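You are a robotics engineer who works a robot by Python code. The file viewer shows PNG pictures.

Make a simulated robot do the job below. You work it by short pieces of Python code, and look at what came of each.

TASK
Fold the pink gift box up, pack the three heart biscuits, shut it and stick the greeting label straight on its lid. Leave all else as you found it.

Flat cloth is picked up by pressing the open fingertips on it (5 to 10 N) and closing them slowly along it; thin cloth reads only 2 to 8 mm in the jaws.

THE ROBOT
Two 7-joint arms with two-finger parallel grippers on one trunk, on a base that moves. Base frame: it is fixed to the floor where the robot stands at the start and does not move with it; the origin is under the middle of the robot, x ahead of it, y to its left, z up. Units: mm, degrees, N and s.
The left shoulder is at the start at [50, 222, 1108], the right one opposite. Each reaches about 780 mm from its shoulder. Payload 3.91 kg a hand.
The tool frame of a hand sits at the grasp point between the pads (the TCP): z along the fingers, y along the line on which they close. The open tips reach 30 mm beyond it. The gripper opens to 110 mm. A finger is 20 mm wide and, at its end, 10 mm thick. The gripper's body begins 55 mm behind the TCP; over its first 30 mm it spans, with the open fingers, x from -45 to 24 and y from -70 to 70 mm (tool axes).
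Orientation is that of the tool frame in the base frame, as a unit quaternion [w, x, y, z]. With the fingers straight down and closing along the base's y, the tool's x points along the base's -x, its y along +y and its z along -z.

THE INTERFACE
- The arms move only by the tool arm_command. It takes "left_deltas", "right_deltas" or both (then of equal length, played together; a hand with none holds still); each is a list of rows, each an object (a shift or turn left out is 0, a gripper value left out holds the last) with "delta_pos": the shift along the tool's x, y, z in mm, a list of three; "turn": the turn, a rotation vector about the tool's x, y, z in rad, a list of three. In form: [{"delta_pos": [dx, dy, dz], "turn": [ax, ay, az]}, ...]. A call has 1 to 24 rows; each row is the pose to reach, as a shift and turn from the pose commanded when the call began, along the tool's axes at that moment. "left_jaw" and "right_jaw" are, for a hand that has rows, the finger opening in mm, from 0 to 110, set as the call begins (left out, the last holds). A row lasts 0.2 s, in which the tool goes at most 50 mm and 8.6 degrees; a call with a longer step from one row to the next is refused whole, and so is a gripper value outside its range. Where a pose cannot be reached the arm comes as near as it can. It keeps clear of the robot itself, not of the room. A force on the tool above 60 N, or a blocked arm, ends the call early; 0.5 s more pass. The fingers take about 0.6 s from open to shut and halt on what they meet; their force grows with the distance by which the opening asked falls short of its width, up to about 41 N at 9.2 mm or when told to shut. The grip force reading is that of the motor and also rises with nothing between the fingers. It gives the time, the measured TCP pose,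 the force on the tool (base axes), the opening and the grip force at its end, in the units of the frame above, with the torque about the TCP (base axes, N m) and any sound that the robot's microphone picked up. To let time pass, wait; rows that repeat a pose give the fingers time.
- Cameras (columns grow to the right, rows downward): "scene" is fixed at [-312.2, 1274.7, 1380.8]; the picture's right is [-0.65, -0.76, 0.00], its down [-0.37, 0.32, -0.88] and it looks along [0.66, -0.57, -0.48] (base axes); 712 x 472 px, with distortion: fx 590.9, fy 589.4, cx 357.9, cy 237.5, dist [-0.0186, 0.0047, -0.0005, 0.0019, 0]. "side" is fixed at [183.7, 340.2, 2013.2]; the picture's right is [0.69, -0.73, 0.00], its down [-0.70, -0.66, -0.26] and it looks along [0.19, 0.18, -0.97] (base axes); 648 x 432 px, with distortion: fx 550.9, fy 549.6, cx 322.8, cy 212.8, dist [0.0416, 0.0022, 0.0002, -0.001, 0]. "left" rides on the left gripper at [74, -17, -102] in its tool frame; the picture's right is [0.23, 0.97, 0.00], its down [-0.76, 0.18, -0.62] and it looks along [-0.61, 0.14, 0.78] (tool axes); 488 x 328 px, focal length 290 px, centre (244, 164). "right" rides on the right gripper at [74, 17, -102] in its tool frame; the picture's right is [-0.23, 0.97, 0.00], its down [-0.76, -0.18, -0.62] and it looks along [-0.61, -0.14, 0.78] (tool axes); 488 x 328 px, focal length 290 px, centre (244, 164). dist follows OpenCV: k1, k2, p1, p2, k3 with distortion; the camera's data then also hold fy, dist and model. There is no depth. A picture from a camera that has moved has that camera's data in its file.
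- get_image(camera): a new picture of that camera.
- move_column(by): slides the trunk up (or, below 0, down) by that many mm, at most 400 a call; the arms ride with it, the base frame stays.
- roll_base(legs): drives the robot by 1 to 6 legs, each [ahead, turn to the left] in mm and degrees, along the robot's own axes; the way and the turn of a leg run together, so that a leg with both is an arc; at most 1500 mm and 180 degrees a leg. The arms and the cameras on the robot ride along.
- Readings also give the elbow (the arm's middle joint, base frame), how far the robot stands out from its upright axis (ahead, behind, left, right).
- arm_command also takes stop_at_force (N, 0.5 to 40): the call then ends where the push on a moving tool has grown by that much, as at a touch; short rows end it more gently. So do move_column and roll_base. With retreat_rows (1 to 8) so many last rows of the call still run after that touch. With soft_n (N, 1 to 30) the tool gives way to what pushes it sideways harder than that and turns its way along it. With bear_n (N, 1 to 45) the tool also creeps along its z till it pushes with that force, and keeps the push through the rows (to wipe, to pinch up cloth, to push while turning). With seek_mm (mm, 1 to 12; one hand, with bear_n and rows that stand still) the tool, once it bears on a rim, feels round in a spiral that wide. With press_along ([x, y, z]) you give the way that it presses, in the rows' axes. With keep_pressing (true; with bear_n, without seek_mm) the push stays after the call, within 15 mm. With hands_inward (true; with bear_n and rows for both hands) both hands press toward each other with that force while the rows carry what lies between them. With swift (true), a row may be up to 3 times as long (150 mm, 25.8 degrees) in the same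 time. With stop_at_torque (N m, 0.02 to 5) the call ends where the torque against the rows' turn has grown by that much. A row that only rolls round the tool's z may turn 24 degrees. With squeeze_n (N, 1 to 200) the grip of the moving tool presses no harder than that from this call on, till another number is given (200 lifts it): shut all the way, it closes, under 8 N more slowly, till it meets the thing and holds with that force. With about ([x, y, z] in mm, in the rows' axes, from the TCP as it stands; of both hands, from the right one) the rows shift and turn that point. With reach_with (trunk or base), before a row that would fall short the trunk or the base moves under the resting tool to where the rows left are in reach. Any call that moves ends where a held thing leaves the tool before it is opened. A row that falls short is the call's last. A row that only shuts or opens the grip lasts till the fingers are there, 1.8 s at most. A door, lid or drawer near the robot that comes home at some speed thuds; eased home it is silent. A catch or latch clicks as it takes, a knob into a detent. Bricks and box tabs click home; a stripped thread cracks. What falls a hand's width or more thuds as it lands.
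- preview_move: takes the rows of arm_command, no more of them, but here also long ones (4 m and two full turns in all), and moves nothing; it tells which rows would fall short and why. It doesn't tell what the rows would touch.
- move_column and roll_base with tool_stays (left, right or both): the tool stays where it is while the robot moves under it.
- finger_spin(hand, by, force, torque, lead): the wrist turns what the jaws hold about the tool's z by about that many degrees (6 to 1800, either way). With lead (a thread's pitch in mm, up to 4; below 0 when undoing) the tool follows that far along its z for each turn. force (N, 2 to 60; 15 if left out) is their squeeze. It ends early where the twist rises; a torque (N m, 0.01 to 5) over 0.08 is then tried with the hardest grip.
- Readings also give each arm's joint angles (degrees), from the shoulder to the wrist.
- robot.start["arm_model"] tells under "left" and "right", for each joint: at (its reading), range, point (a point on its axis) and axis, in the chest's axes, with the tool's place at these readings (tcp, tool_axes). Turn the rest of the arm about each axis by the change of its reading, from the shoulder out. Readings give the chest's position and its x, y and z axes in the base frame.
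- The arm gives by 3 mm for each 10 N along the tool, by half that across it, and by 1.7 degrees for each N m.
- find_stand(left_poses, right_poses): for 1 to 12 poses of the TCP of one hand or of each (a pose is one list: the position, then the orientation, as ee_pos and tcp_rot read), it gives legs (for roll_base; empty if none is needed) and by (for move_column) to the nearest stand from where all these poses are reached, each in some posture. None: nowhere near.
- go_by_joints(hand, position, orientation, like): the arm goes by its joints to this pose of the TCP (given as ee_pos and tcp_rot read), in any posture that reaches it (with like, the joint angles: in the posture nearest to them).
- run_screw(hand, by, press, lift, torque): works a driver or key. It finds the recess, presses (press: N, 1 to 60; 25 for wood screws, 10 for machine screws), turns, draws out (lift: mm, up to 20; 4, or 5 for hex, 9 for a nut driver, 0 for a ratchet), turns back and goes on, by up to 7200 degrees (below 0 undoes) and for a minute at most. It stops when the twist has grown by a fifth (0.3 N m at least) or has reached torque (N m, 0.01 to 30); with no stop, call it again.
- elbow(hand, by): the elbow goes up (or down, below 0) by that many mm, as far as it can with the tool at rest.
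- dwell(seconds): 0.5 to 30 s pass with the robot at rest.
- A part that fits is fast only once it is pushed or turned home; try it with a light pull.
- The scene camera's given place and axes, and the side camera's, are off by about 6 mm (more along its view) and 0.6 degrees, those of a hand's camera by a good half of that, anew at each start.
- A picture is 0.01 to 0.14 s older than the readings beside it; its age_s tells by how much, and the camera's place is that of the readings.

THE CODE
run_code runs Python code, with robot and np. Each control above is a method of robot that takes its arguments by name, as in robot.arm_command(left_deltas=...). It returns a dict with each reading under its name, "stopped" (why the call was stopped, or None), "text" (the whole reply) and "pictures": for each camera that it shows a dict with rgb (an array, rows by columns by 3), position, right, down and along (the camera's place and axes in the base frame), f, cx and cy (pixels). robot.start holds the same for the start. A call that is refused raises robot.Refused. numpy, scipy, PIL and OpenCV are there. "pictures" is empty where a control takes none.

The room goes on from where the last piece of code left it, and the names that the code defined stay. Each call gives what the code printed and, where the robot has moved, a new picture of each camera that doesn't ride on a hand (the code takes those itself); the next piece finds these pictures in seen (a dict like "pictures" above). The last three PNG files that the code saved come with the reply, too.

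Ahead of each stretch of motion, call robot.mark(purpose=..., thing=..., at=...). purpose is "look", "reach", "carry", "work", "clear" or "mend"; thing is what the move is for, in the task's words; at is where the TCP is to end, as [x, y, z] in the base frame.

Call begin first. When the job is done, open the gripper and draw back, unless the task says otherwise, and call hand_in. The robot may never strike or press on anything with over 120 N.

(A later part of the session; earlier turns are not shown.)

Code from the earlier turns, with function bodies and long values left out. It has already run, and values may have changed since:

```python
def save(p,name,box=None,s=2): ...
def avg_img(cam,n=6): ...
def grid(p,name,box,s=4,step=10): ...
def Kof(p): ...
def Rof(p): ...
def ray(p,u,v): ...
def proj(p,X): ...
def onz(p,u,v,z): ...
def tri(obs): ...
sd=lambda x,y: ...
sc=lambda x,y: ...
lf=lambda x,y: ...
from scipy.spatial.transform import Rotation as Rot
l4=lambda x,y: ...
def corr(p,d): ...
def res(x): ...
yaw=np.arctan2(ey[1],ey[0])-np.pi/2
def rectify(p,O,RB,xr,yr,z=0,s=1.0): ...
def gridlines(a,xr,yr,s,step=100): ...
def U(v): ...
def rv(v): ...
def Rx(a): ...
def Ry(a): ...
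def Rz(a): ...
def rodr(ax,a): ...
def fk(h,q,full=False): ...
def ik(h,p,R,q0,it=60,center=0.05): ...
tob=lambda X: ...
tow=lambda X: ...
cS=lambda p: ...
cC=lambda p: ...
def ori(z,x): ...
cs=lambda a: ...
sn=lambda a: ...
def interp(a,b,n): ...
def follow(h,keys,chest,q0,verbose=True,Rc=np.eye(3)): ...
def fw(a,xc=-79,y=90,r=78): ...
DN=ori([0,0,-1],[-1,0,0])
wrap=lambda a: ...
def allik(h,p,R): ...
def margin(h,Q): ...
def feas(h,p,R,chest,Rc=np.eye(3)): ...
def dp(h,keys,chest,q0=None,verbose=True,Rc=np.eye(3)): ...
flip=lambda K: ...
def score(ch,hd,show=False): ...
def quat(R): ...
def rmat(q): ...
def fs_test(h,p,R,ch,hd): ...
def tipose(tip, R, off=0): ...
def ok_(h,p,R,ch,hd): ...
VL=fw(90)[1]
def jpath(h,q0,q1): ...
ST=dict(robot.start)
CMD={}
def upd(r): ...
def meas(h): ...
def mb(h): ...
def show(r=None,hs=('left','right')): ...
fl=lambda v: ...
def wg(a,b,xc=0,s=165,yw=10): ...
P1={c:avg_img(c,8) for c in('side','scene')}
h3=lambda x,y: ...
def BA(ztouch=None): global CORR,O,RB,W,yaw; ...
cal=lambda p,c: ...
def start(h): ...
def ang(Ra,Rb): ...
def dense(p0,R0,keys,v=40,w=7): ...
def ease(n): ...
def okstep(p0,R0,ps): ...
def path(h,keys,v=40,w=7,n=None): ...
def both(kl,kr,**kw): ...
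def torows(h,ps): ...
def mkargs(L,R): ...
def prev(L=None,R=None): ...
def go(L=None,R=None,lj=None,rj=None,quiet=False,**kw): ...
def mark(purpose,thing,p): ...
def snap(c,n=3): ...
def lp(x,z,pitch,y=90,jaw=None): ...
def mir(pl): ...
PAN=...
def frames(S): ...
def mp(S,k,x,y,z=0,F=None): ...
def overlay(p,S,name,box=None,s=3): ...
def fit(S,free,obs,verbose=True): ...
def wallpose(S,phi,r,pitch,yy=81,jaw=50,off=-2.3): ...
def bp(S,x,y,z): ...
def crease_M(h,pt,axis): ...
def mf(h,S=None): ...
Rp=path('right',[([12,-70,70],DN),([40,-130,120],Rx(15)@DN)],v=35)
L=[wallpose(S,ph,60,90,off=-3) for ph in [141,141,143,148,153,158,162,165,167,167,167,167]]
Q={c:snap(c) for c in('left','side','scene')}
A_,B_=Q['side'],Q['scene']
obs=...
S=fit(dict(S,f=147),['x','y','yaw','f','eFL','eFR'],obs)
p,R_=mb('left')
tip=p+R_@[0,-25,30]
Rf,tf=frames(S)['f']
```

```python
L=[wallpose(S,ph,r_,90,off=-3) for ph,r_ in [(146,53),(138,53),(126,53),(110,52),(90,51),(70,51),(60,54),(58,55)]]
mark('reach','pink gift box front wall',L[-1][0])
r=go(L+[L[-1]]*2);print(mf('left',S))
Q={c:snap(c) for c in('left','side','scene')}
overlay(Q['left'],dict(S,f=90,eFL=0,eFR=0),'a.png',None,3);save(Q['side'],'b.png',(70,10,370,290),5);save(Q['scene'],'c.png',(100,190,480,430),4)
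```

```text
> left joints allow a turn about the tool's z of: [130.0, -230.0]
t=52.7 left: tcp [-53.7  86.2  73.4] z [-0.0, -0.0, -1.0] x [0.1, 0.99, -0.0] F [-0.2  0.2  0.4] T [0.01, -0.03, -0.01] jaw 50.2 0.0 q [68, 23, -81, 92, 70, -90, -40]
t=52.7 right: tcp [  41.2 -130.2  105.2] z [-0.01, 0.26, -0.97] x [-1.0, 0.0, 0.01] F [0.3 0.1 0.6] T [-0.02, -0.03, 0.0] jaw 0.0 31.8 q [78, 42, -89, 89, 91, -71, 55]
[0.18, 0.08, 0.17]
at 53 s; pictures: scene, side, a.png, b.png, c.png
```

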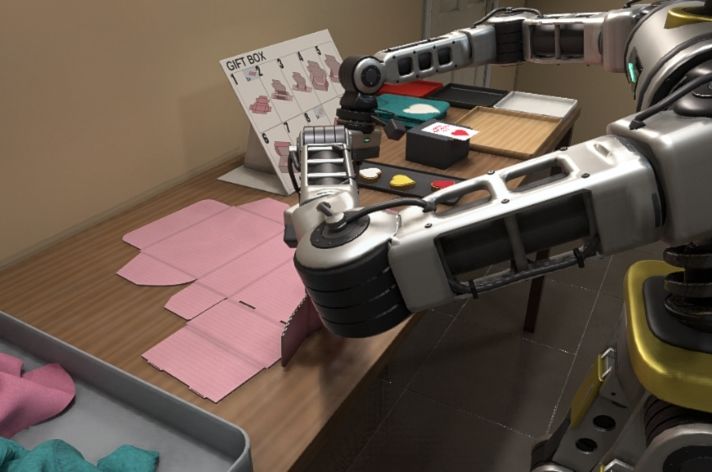

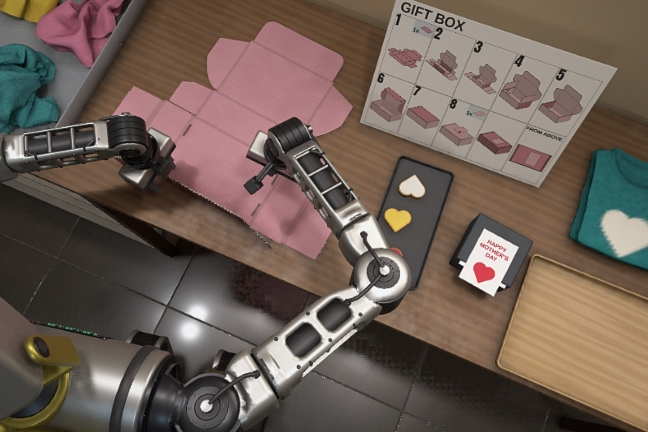

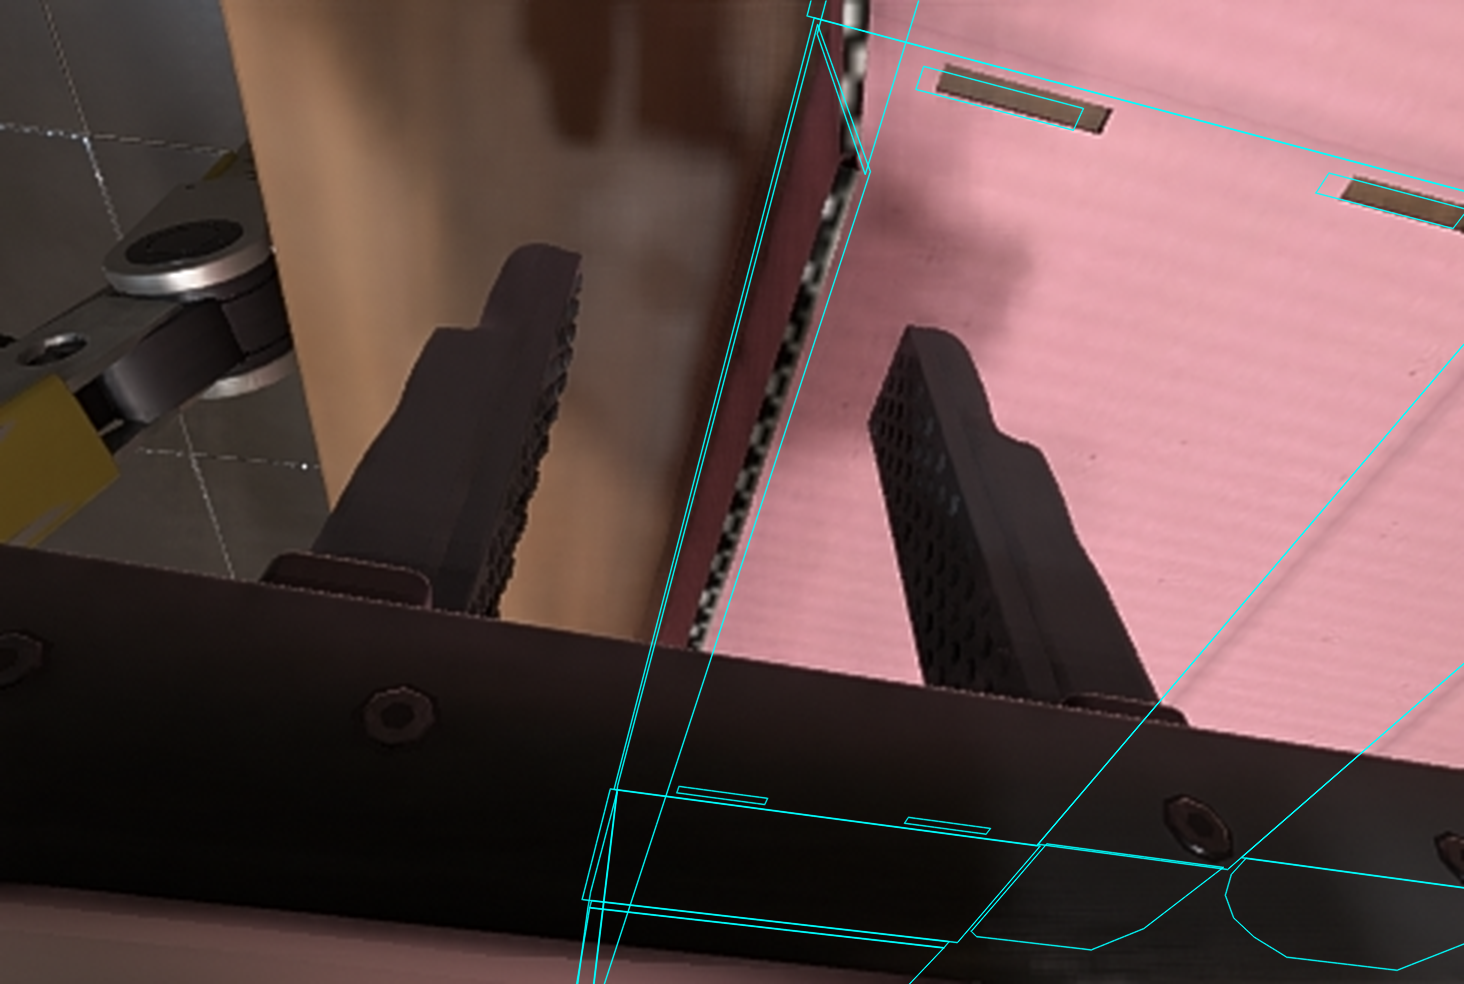

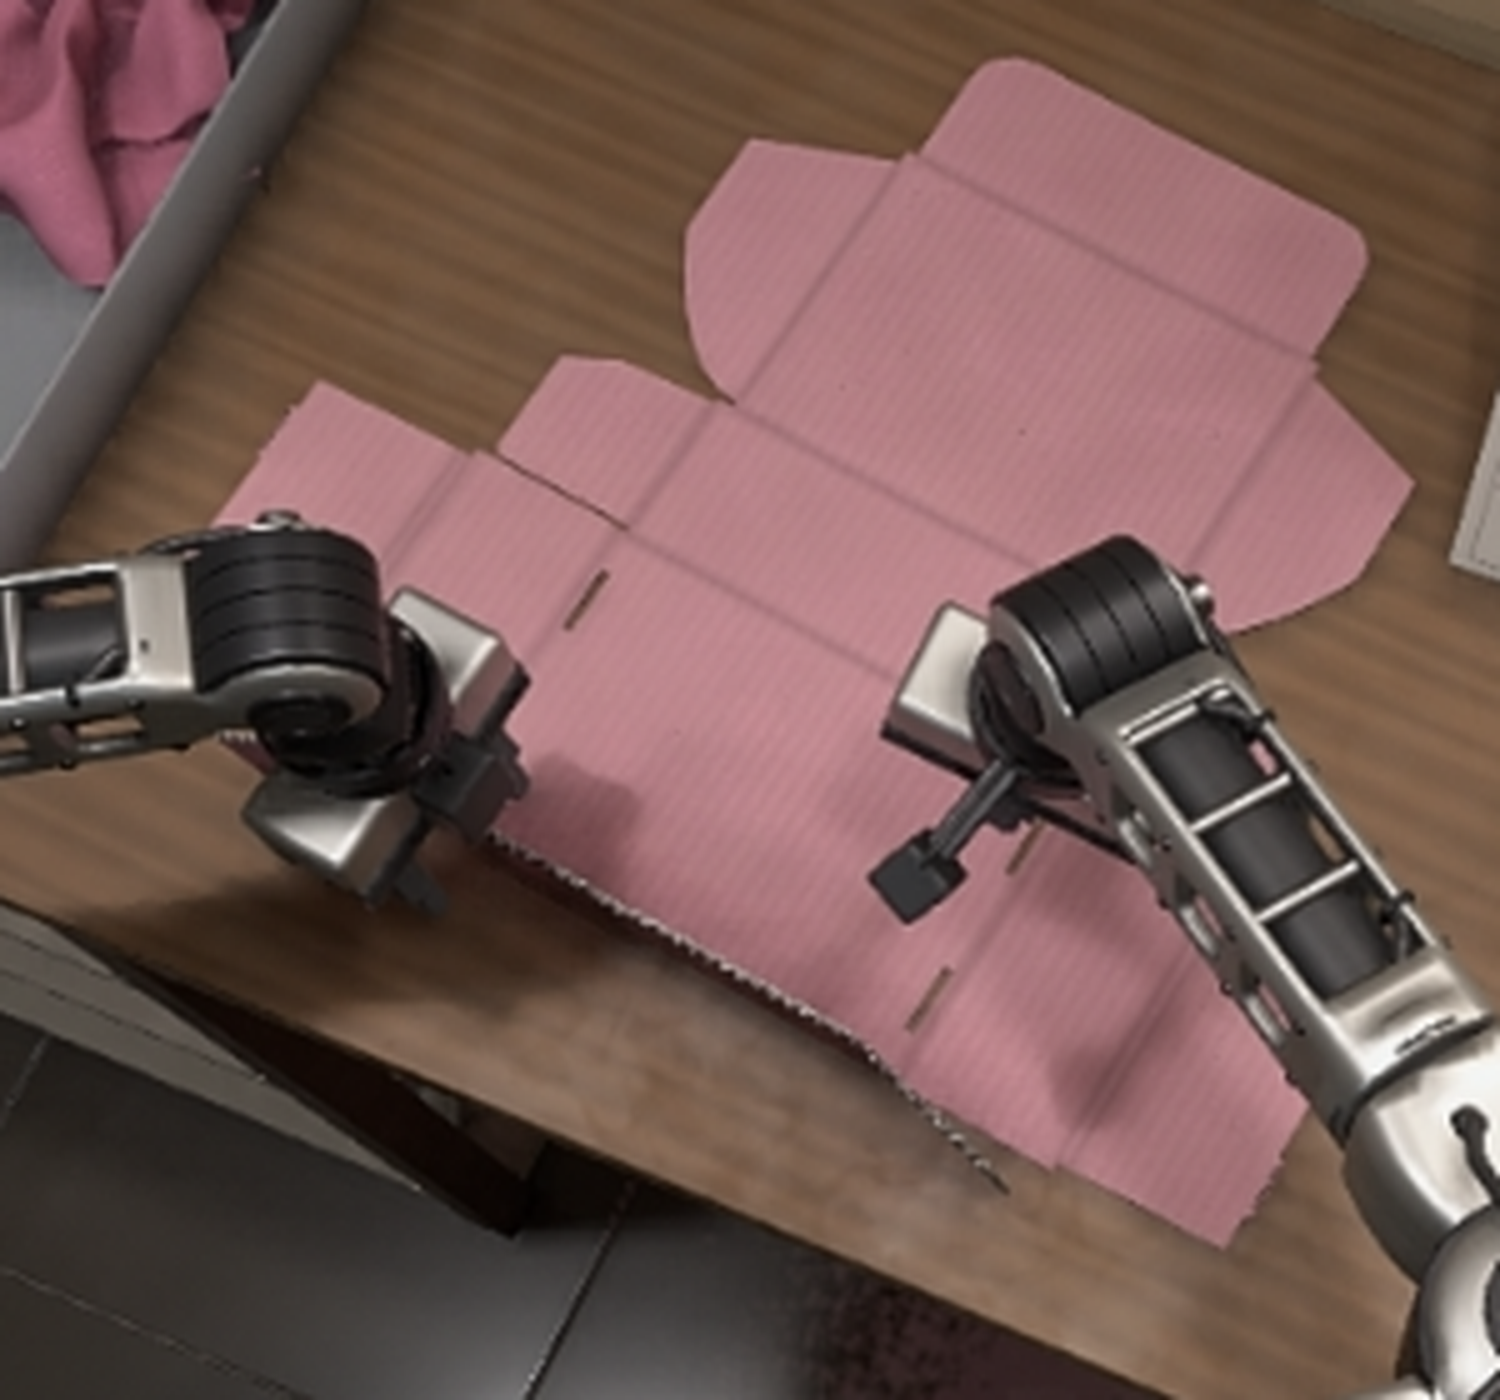

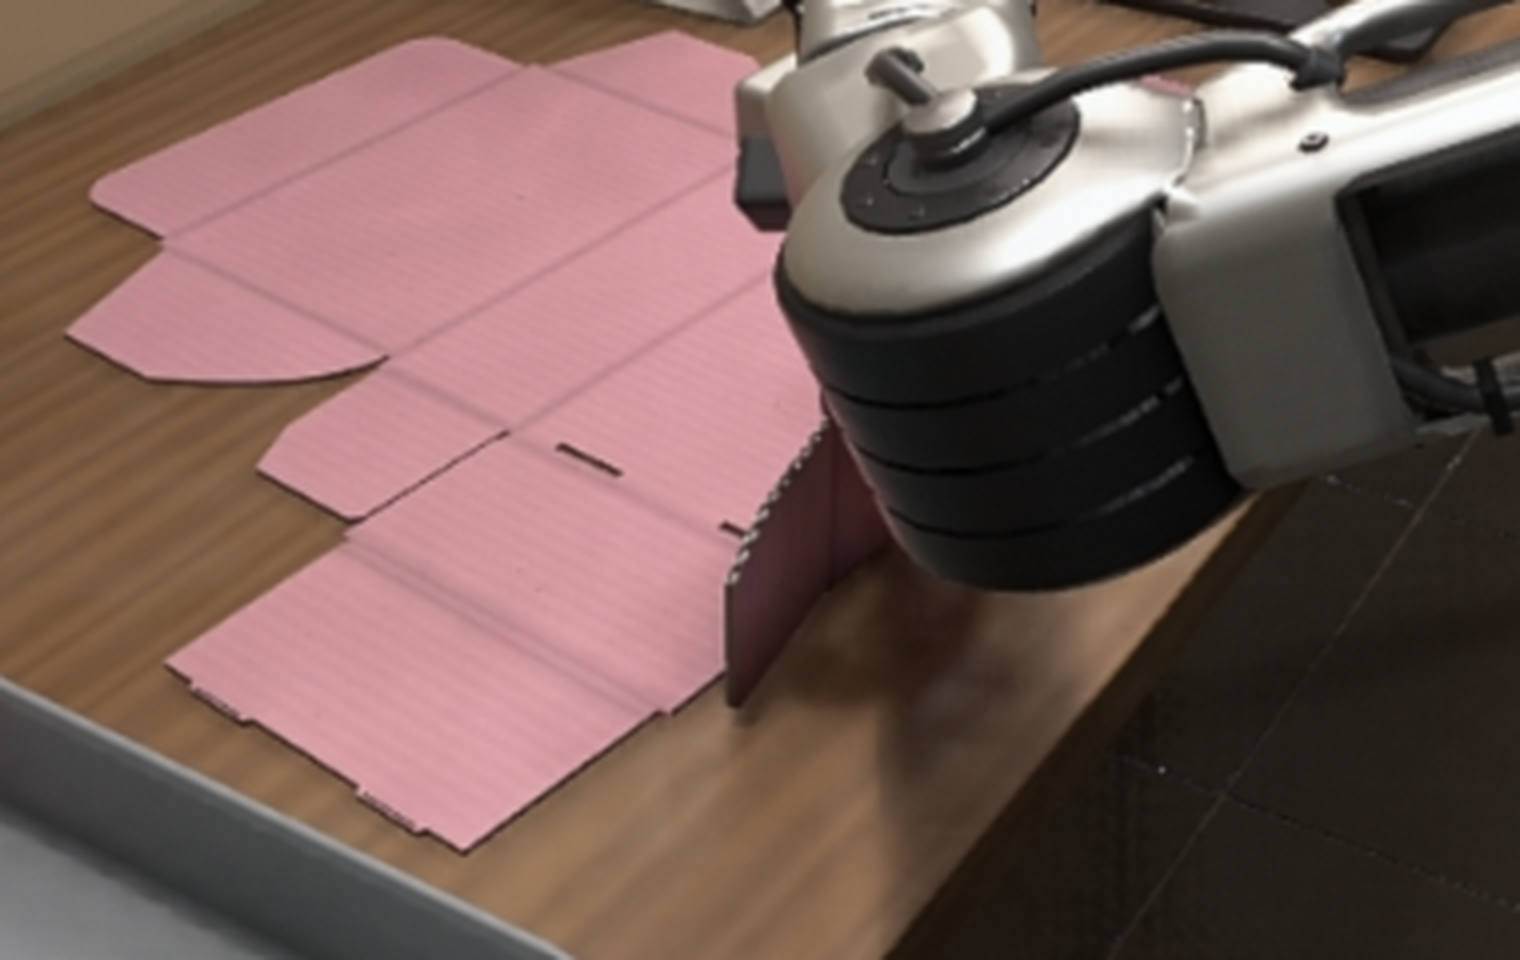

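```python
A_,B_=Q['side'],Q['scene']
obs=[(A_,'wR',(280.5,-181.5),sd(1415,483)),(A_,'wL',(280.5,181.5),sd(751,138)),(A_,'iR',(-73,-284.5),sd(1226,1248)),(A_,'iL',(73,284.5),sd(319,381)),(A_,'base',(41.8,117),sd(587,600)),(A_,'base',(-41.8,-117),sd(928,999)),(A_,'eFR',(-139,-195,-1),sd(1005,1191)),
(B_,'iL',(-73,284.5),sc(464,850)),(B_,'iL',(73,284.5),sc(163,662)),(B_,'wL',(280.5,181.5),sc(65,333)),(B_,'eFL',(-139,195,-1),sc(729,583)),(B_,'base',(41.8,117),sc(590,460)),
(Q['left'],'base',(-41.8,117),h3(1024,99)),(Q['left'],'f',(-157,121,-1),h3(848,168))]
S=fit(dict(S,f=87,eFL=-20,eFR=-20),['x','y','yaw','f','eFL','eFR'],obs)
def inpanel(S,k,p,R):
    Rf,tf=frames(S)[k];return Rf.T@(p-tf),Rf.T@R
def frompanel(S,k,g):
    Rf,tf=frames(S)[k];return Rf@g[0]+tf,Rf@g[1]
S['f']=88
GL=(np.array([-79-42,81,-1.]),ori([1,0,0],[0,1,0]))   # TCP 42 mm up the wall, tips 12 mm above the crease
print(frompanel(S,'f',GL))
def ramp(x,y,yw,th,f=88):
    S2=dict(S,x=x,y=y,yaw=yw,pitch=th,z=0,f=f);S2['z']=-mp(S2,'flap',384,0,-2)[2]-2 if th>0 else 0;return S2
SR=ramp(-50,5,-5,12.5);print(mp(SR,'base',-79,0),mp(SR,'wR',229,-180),mp(SR,'flap',384,0))
def spat(S,tipxyz,yw,beta,roll=0,jaw=110):
    R=Rz(S['yaw'])@Ry(-roll)@Rz(-yw)@Rx(-beta)@ori([0,1,0],[-1,0,0]);return tipose(tipxyz,R,-jaw/2),R
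tipI=mp(dict(SR,pitch=0,z=0),'wR',237,-120);tipI[2]=20
print(spat(S,tipI,20,6))
ch=tob(ST['chest position']);Rc=Rz(ST['robot x, y, heading'][2]-np.degrees(yaw))
pI,RI=spat(SR,tipI,20,6)
dp('right',[('pre',pI-RI[:,2]*85+[0,0,5],RI),('in',pI,RI)],ch,np.array(ST['right_joint angles']),Rc=Rc)
dp('left',[('pinch',*frompanel(S,'f',GL)),('ramp',*frompanel(SR,'f',GL))],ch,np.array(ST['left_joint angles']),Rc=Rc);0
```

```text
{'x': 25.0, 'y': -2.4, 'yaw': -6.0, 'f': 86.0, 'eFL': -14.9, 'eFR': -16.1} res [0.2 0.2 0.9 0.6 0.4 0.9 4.5 0.7 0.7 0.4 0.8 0.3 2.  2.3]
(array([-46.5,  86.6,  41. ]), array([[ 0.1,  1. ,  0. ],
       [ 1. , -0.1, -0. ],
       [ 0. ,  0. , -1. ]]))
[-126.8   11.7  100.2] [ 157.  -193.8   33.5] [323.5 -27.7  -0. ]
(array([ 165.1, -156.8,   77.8]), array([[-0.9,  0. ,  0.4],
       [ 0.4,  0.1,  0.9],
       [ 0. ,  1. , -0.1]]))
pre      marg  31 jump  11 [ 27.  39. -22.  60. 133. -58.  -7.] elb [-232. -425.  171.]
in       marg  33 jump   7 [ 37.  29. -28.  49. 130. -54. -10.] elb [-191. -368.  170.]
pinch    marg  35 jump  10 [ 71.  23. -91.  89.  71. -80. -39.] elb [-224.  315.  280.]
ramp     marg  27 jump  13 [ 89.  27. -98. 102.  97. -88. -32.] elb [-221.  336.  367.]
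at 53 s; pictures: none, as the robot has not moved
```

```python
from matplotlib.path import Path as MPath
```

```text
Traceback (most recent call last):
  File "code36", line 2, in <module>
    from matplotlib.path import Path as MPath
ModuleNotFoundError: No module named 'matplotlib'
at 53 s; pictures: none, as the robot has not moved
```

```python
def boxpts(x,y,z,st=7):
    g=[np.linspace(a,b,max(2,int(np.ceil((b-a)/st))+1)) for a,b in(x,y,z)]
    G=np.stack(np.meshgrid(*g,indexing='ij'),-1).reshape(-1,3)
    on=np.zeros(len(G),bool)
    for i,(a,b) in enumerate((x,y,z)): on|=np.isclose(G[:,i],a)|np.isclose(G[:,i],b)
    return G[on]
def handparts(h,jaw):
    j=jaw/2;cy=-17 if h=='left' else 17
    th=np.linspace(0,6.28,24);cyl=np.array([[48*np.cos(t),48*np.sin(t),z] for t in th for z in np.arange(-240,-115,12)])
    return {'f+':np.r_[boxpts((-10,10),(j,j+10),(5,30),4),boxpts((-10,10),(j,j+16),(-55,5),5)],'f-':np.r_[boxpts((-10,10),(-j-10,-j),(5,30),4),boxpts((-10,10),(-j-16,-j),(-55,5),5)],
    'body':boxpts((-45,24),(-70,70),(-115,-55)),'cam':boxpts((56,98),(cy-20,cy+20),(-128,-85)),'wrist':cyl}
def polydist(pl,xy):
    pl=np.array(pl,float);a=pl;b=np.roll(pl,-1,0);d=b-a
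    t=np.clip(((xy[:,None]-a)*d).sum(-1)/(d*d).sum(-1),0,1);dist=np.linalg.norm(xy[:,None]-(a+t[...,None]*d),axis=-1).min(1)
    c=((a[:,1]>xy[:,1:2])!=(b[:,1]>xy[:,1:2]))&(xy[:,:1]<a[:,0]+(xy[:,1:2]-a[:,1])*d[:,0]/np.where(d[:,1]==0,1e-9,d[:,1]))
    return np.where(c.sum(1)%2==1,0,dist)
def clear(h,p,R,jaw,S,thr=12):
    F=frames(S);out=[]
    for nm,Pn in handparts(h,jaw).items():
        X=p+Pn@R.T;m=X[:,0]>-150
        if m.any() and X[m,2].min()+2<thr: out.append((nm,'table',round(X[m,2].min()+2)))
        m=(X[:,1]<-355)&(X[:,1]>-500)&(X[:,0]>-65)&(X[:,0]<225)
        if m.any() and X[m,2].min()-18<thr: out.append((nm,'tray',round(X[m,2].min()-18)))
        m=(X[:,1]>335)&(X[:,0]>-135)
        if m.any() and X[m,2].min()-BINH<thr: out.append((nm,'bin',round(X[m,2].min()-BINH)))
        m=(X[:,1]<-232)&(X[:,2]<275)
        if m.any() and (254+X[m,2]*0.6-X[m,0]).min()<thr: out.append((nm,'card',round((254+X[m,2]*0.6-X[m,0]).min())))
        for k,v in PAN.items():
            Rf,tf=F[k];Y=(X-tf)@Rf;m=np.abs(Y[:,2]+1)<thr
            if not m.any(): continue
            d=np.hypot(polydist(v[3],Y[m,:2]),Y[m,2]+1).min()-1
            if d<thr: out.append((nm,k,round(d)))
    return out
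def chk(h,ps,jaw,Ss,thr=12):
    for i,(p,R) in enumerate(ps):
        o=clear(h,p,R,jaw[i] if hasattr(jaw,'__len__') else jaw,Ss[i] if isinstance(Ss,list) else Ss,thr)
        if o: print(h,i,o)
BINH=100
pre=pI-RI[:,2]*108
pg,Rg=frompanel(S,'f',GL)
L=path('left',[(pg,Rg)],v=12);Rp=path('right',[([85,-225,125],Rot.from_rotvec(0.5*Rot.from_matrix(RI@mb('right')[1].T).as_rotvec()).as_matrix()@mb('right')[1]),(pre,RI)])
chk('left',L,30,S);chk('right',Rp,110,S);prev(L,Rp)
print(tob(tri([(cal(P1['side'],'side'),72,108),(cal(P1['scene'],'scene'),100,360)])[0]))
save(P1['side'],'a.png',(0,60,120,200),7);save(P1['scene'],'b.png',(0,290,300,472),4)
```

```text
left 0 [('f+', 'f', 9)]
right 11 [('body', 'tray', 11)]
PREVIEW 3 12 every row is in reach
[ 32.5 353.8  74.9]
at 53 s; pictures: scene, side, a.png, b.png
```

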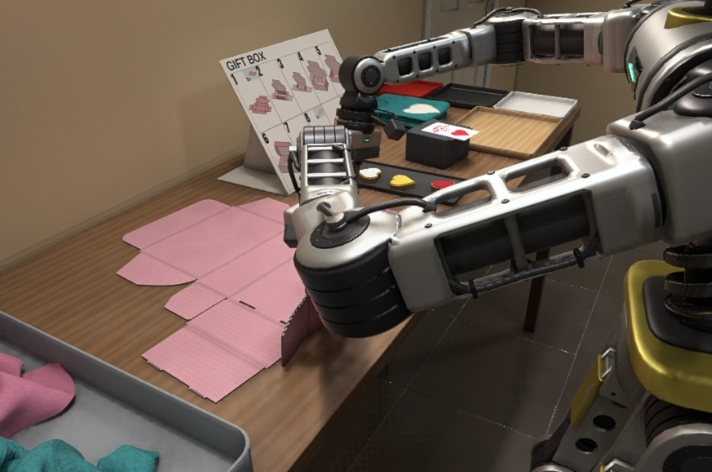

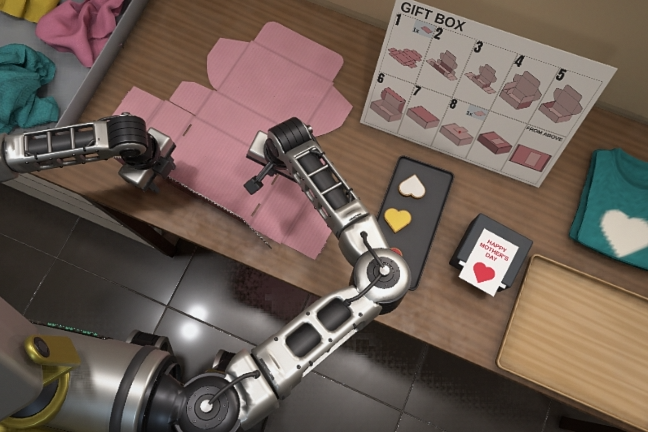

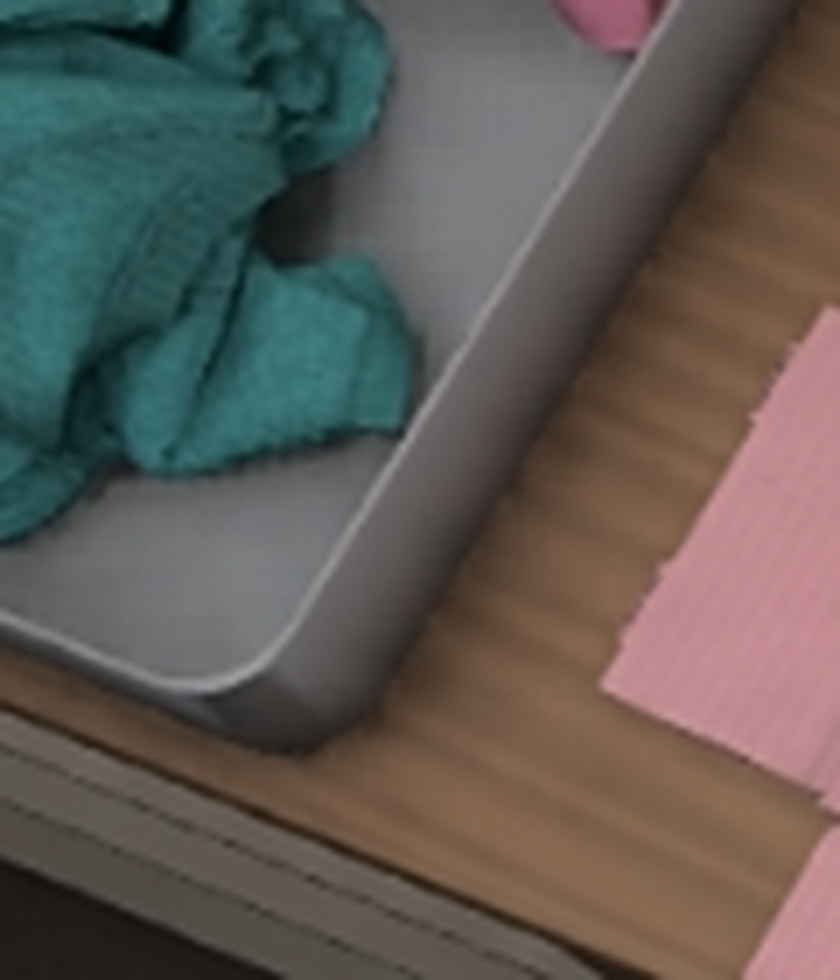

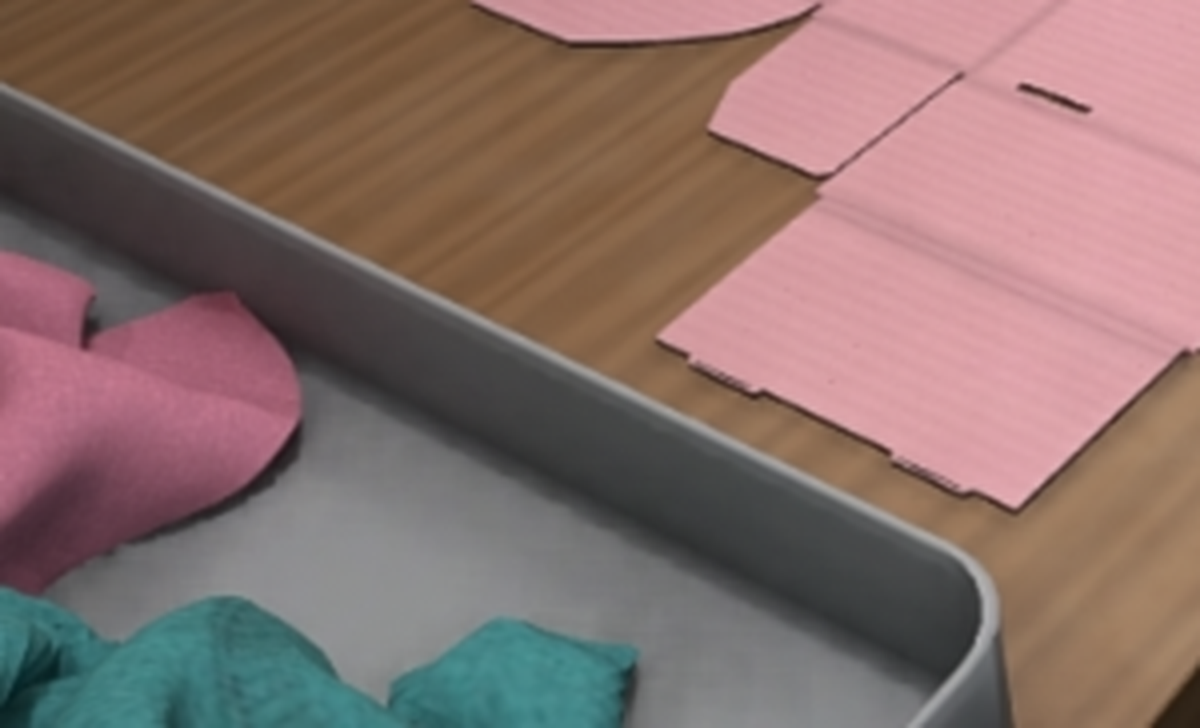

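```python
BINH=65
mark('reach','pink gift box lid',pre)
r=go(path('left',[(pg,Rg)],n=8),Rp,lj=26,rj=110,quiet=True)
mark('carry','pink gift box',frompanel(SR,'f',GL)[0])
L=[(pg,Rg)]*2
for t in ease(8):
    St=ramp(S['x']+(-50-S['x'])*t,S['y']+(5-S['y'])*t,S['yaw']+(-5-S['yaw'])*t,12.5*t);L.append(frompanel(St,'f',GL))
r=go(L,lj=0)
Q={c:snap(c) for c in('left','side','scene','right')}
overlay(Q['right'],SR,'a.png',None,3);overlay(Q['scene'],SR,'b.png',(100,150,520,450),3);overlay(Q['side'],SR,'c.png',(50,10,390,310),4);0
```

```text
> left joints allow a turn about the tool's z of: [130.0, -260.0]
  > right joints allow a turn about the tool's z of: [190.0, -170.0]
  > left joints allow a turn about the tool's z of: [140.0, -200.0]
t=59.0 left: tcp [-112.2   92.6  139.9] z [-0.18, 0.02, -0.98] x [0.09, 1.0, -0.0] F [-0.4 -0.4 -1.3] T [0.06, -0.03, 0.0] jaw 2.5 41.3 q [74, 27, -80, 101, 86, -101, -32]
t=59.0 right: tcp [ 118.6 -254.4   75.7] z [0.42, 0.9, -0.11] x [-0.9, 0.43, 0.01] F [-0.9 -0.4  0.6] T [0.03, 0.02, 0.01] jaw 110.1 0.1 q [28, 46, -35, 58, 150, -57, -16]
at 59 s; pictures: scene, side, a.png, b.png, c.png
```

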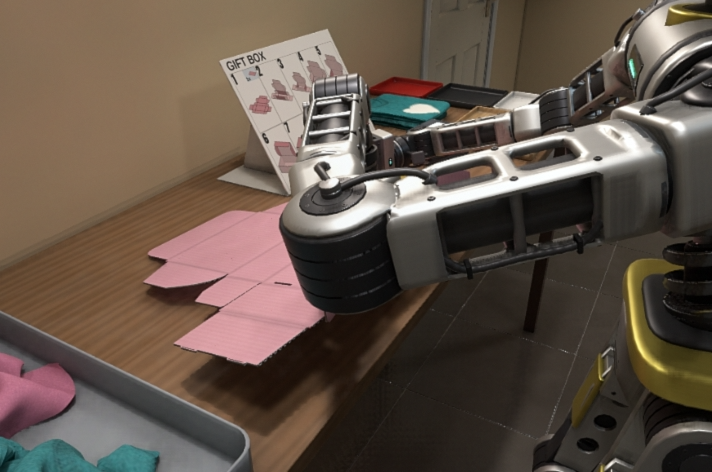

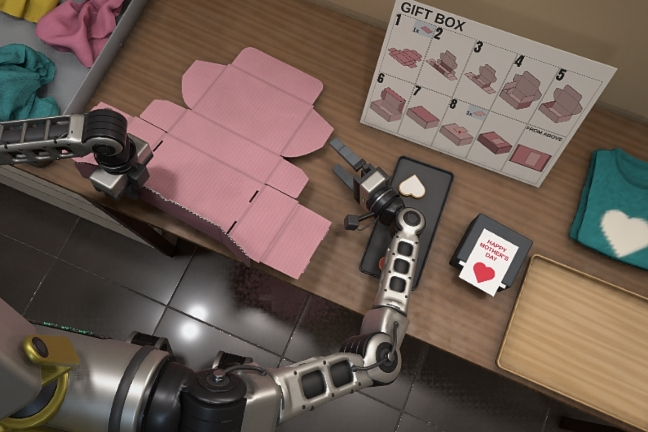

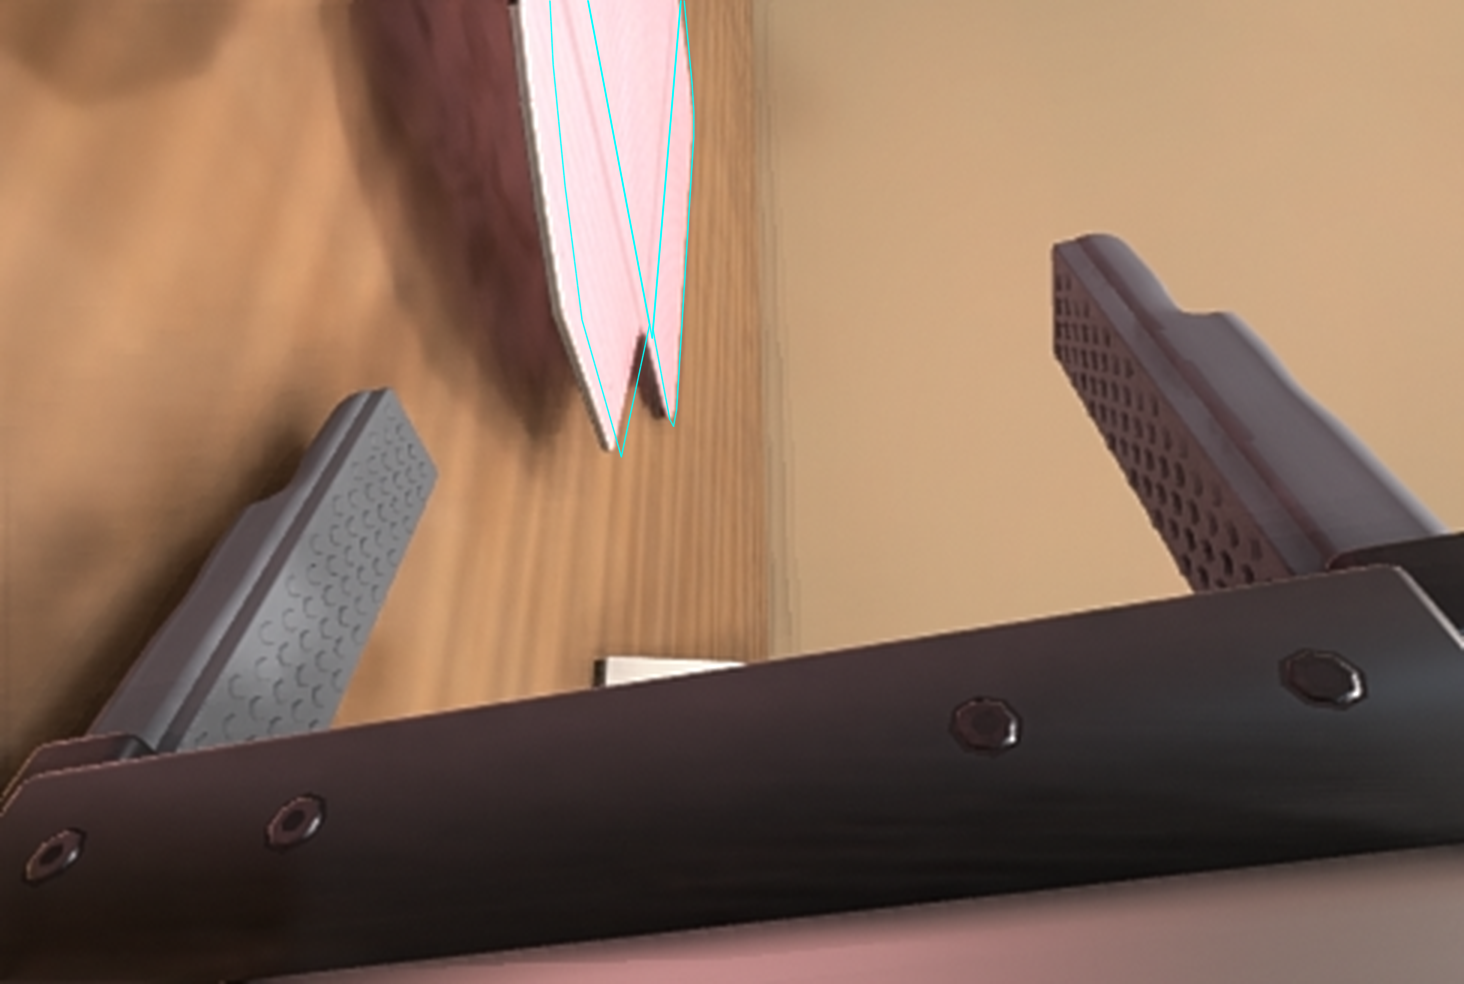

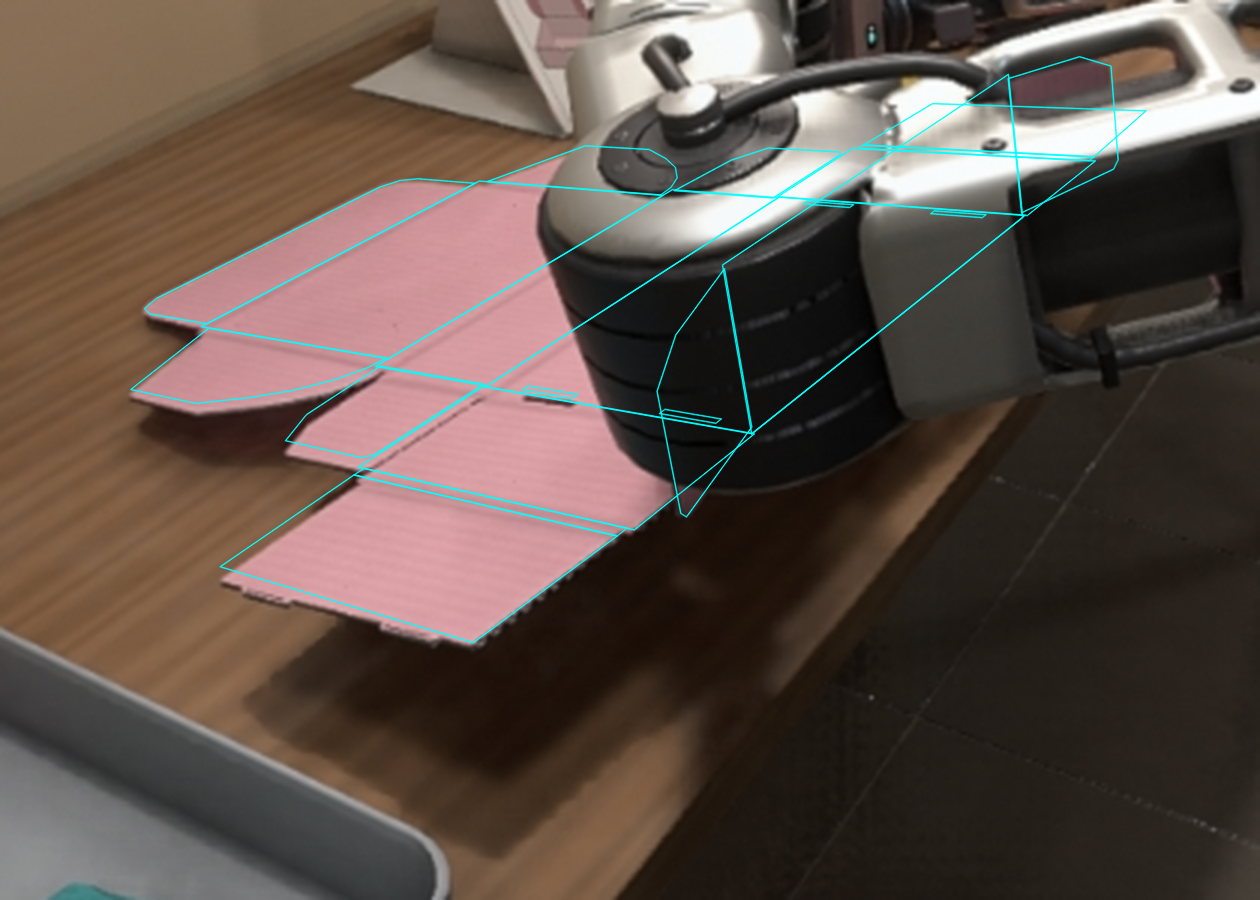

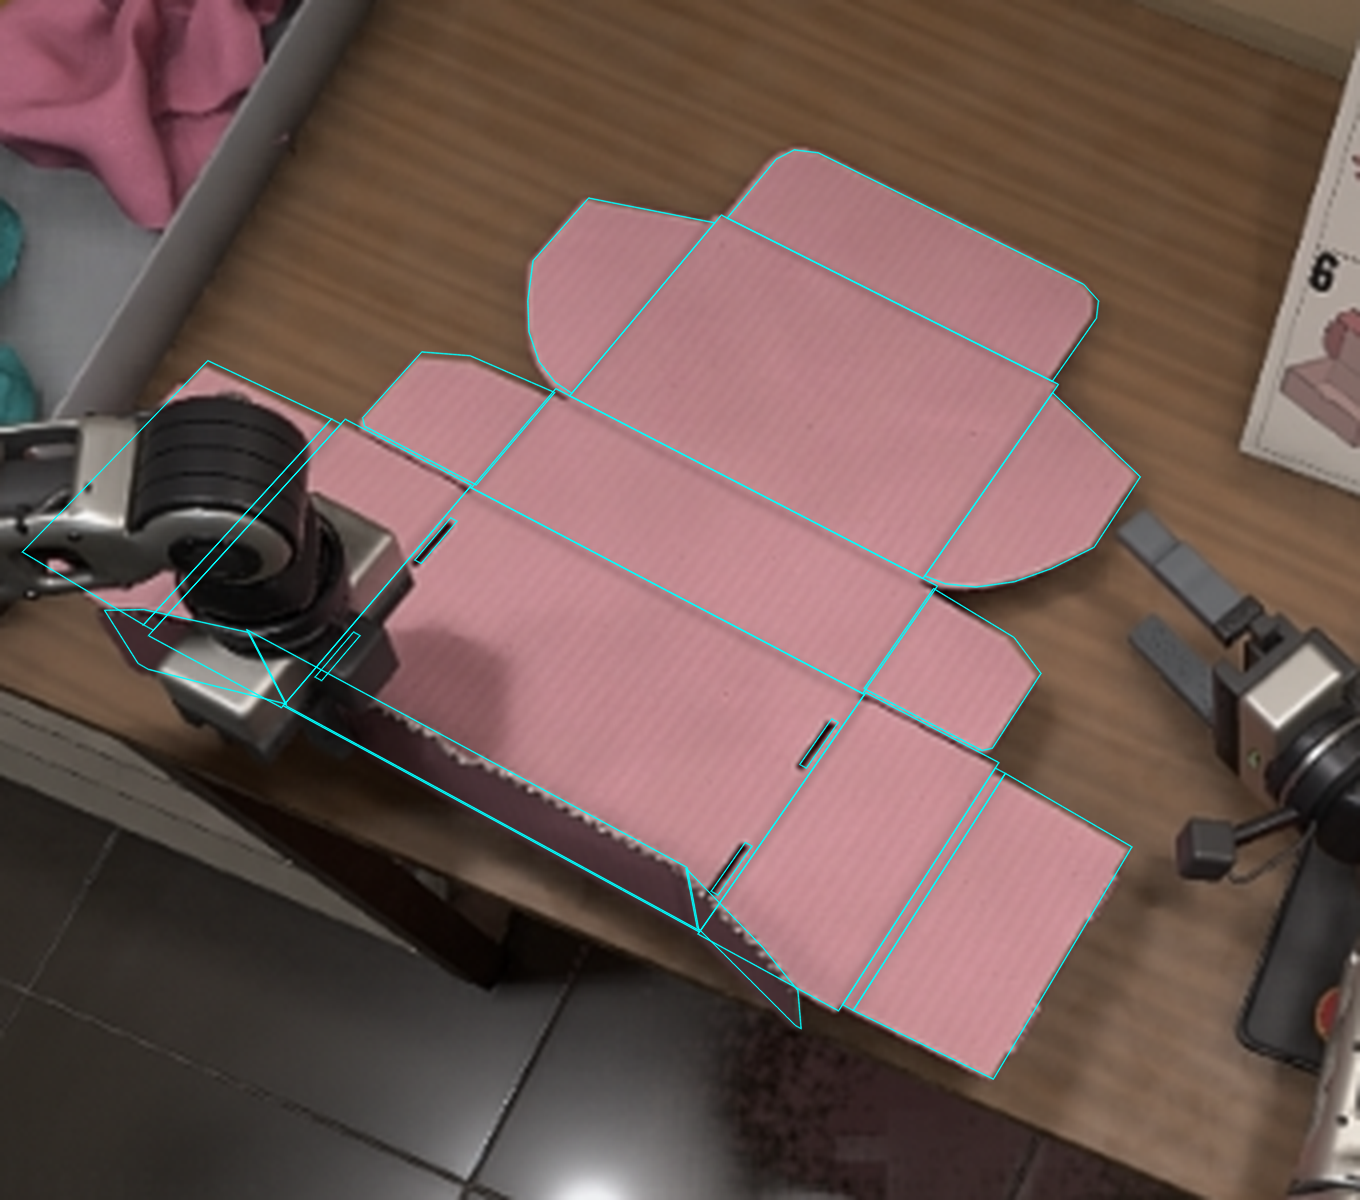

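```python
def sync(*hs):
    for h in hs: CMD.pop(h,None)
sync('right')
tipI[2]=16.5;pI,RI=spat(SR,tipI,20,6)
Rp=path('right',[(pI,RI)],v=30)
mark('reach','pink gift box lid',pI)
r=go(R=Rp)
Q={c:snap(c) for c in('side','right')}
overlay(Q['right'],SR,'a.png',None,2);0
```

```text
> right joints allow a turn about the tool's z of: [190.0, -160.0]
t=60.5 left: tcp [-112.2   92.7  139.8] z [-0.18, 0.02, -0.98] x [0.09, 1.0, 0.0] F [-0.2 -0.5  0.1] T [0.09, -0.07, 0.03] jaw 2.5 41.4 q [74, 27, -80, 102, 86, -101, -32]
t=60.5 right: tcp [ 166.  -157.7   74.4] z [0.42, 0.9, -0.1] x [-0.91, 0.42, 0.0] F [ 0.1 -0.3  0.1] T [0.01, -0.01, 0.03] jaw 110.1 0.0 q [38, 29, -32, 47, 136, -54, -13]
at 60 s; pictures: scene, side, a.png
```

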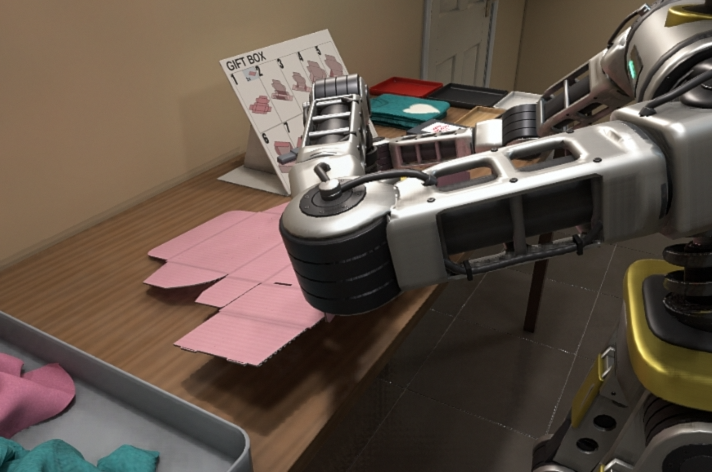

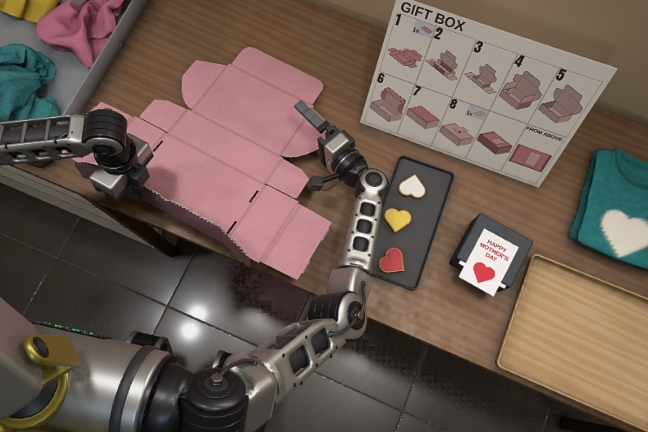

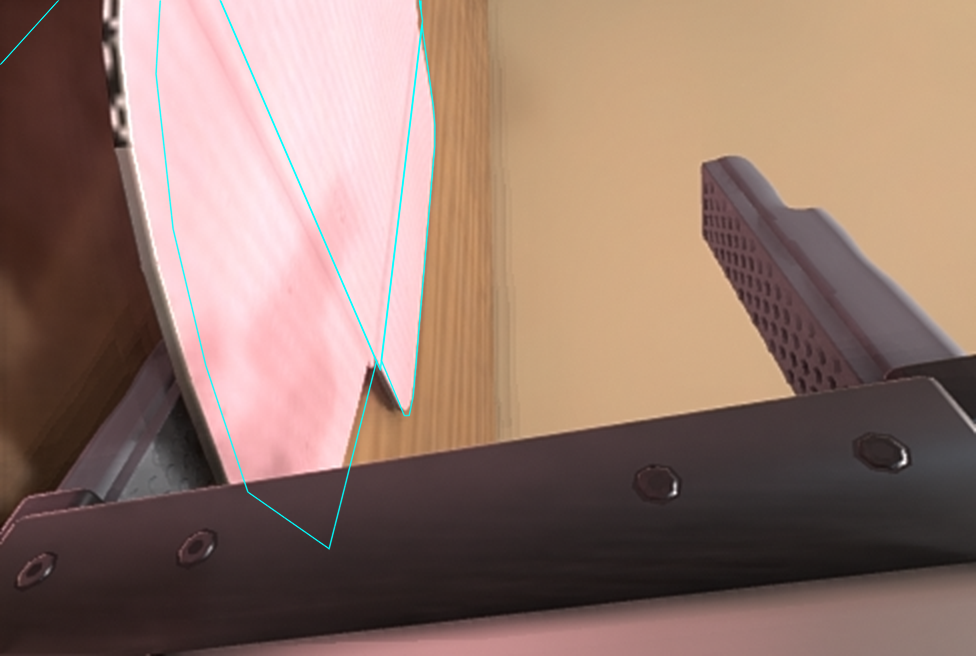

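```python
S=dict(S,x=-50,y=5,yaw=-5,z=0,pitch=0,roll=0,f=88)
L=[]
for t in ease(6):
    St=ramp(-50,5,-5,12.5*(1-t));St['z']+=1.5*t;L.append(frompanel(St,'f',GL))
mark('carry','pink gift box',L[-1][0])
r=go(L,quiet=True)
RL=Rz(S['yaw'])@VL
mark('work','pink gift box',bp(S,-95,81,30))
r=go([(bp(S,-81,81,42),RL),(bp(S,-88,81,40),RL),(bp(S,-94,81,36),RL),(bp(S,-95,81,33),RL)],lj=110,quiet=True)
r=go([(bp(S,-95,81,33),RL)]*4,bear_n=25,keep_pressing=True)
Q={c:snap(c) for c in('left','side','scene','right')}
S['b']=6;S['f']=86
overlay(Q['left'],S,'a.png',None,2);overlay(Q['side'],S,'c.png',(50,10,390,310),4);0
```

```text
> left joints allow a turn about the tool's z of: [150.0, -220.0]
  > left joints allow a turn about the tool's z of: [150.0, -220.0]
  > left joints allow a turn about the tool's z of: [150.0, -230.0]
t=64.2 left: tcp [-138.    92.8   27.9] z [0.03, -0.0, -1.0] x [0.09, 1.0, 0.0] F [-8.4  2.7 22.3] T [-0.02, -1.09, 0.06] jaw 109.1 0.0 q [62, 32, -90, 110, 62, -84, -27]
t=64.2 right: tcp [ 164.4 -158.3   75. ] z [0.42, 0.9, -0.1] x [-0.91, 0.42, -0.0] F [ 0.9  0.2 -1.3] T [0.03, -0.05, 0.01] jaw 110.1 0.0 q [38, 29, -32, 47, 136, -54, -13]
at 64 s; pictures: scene, side, a.png, c.png
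```

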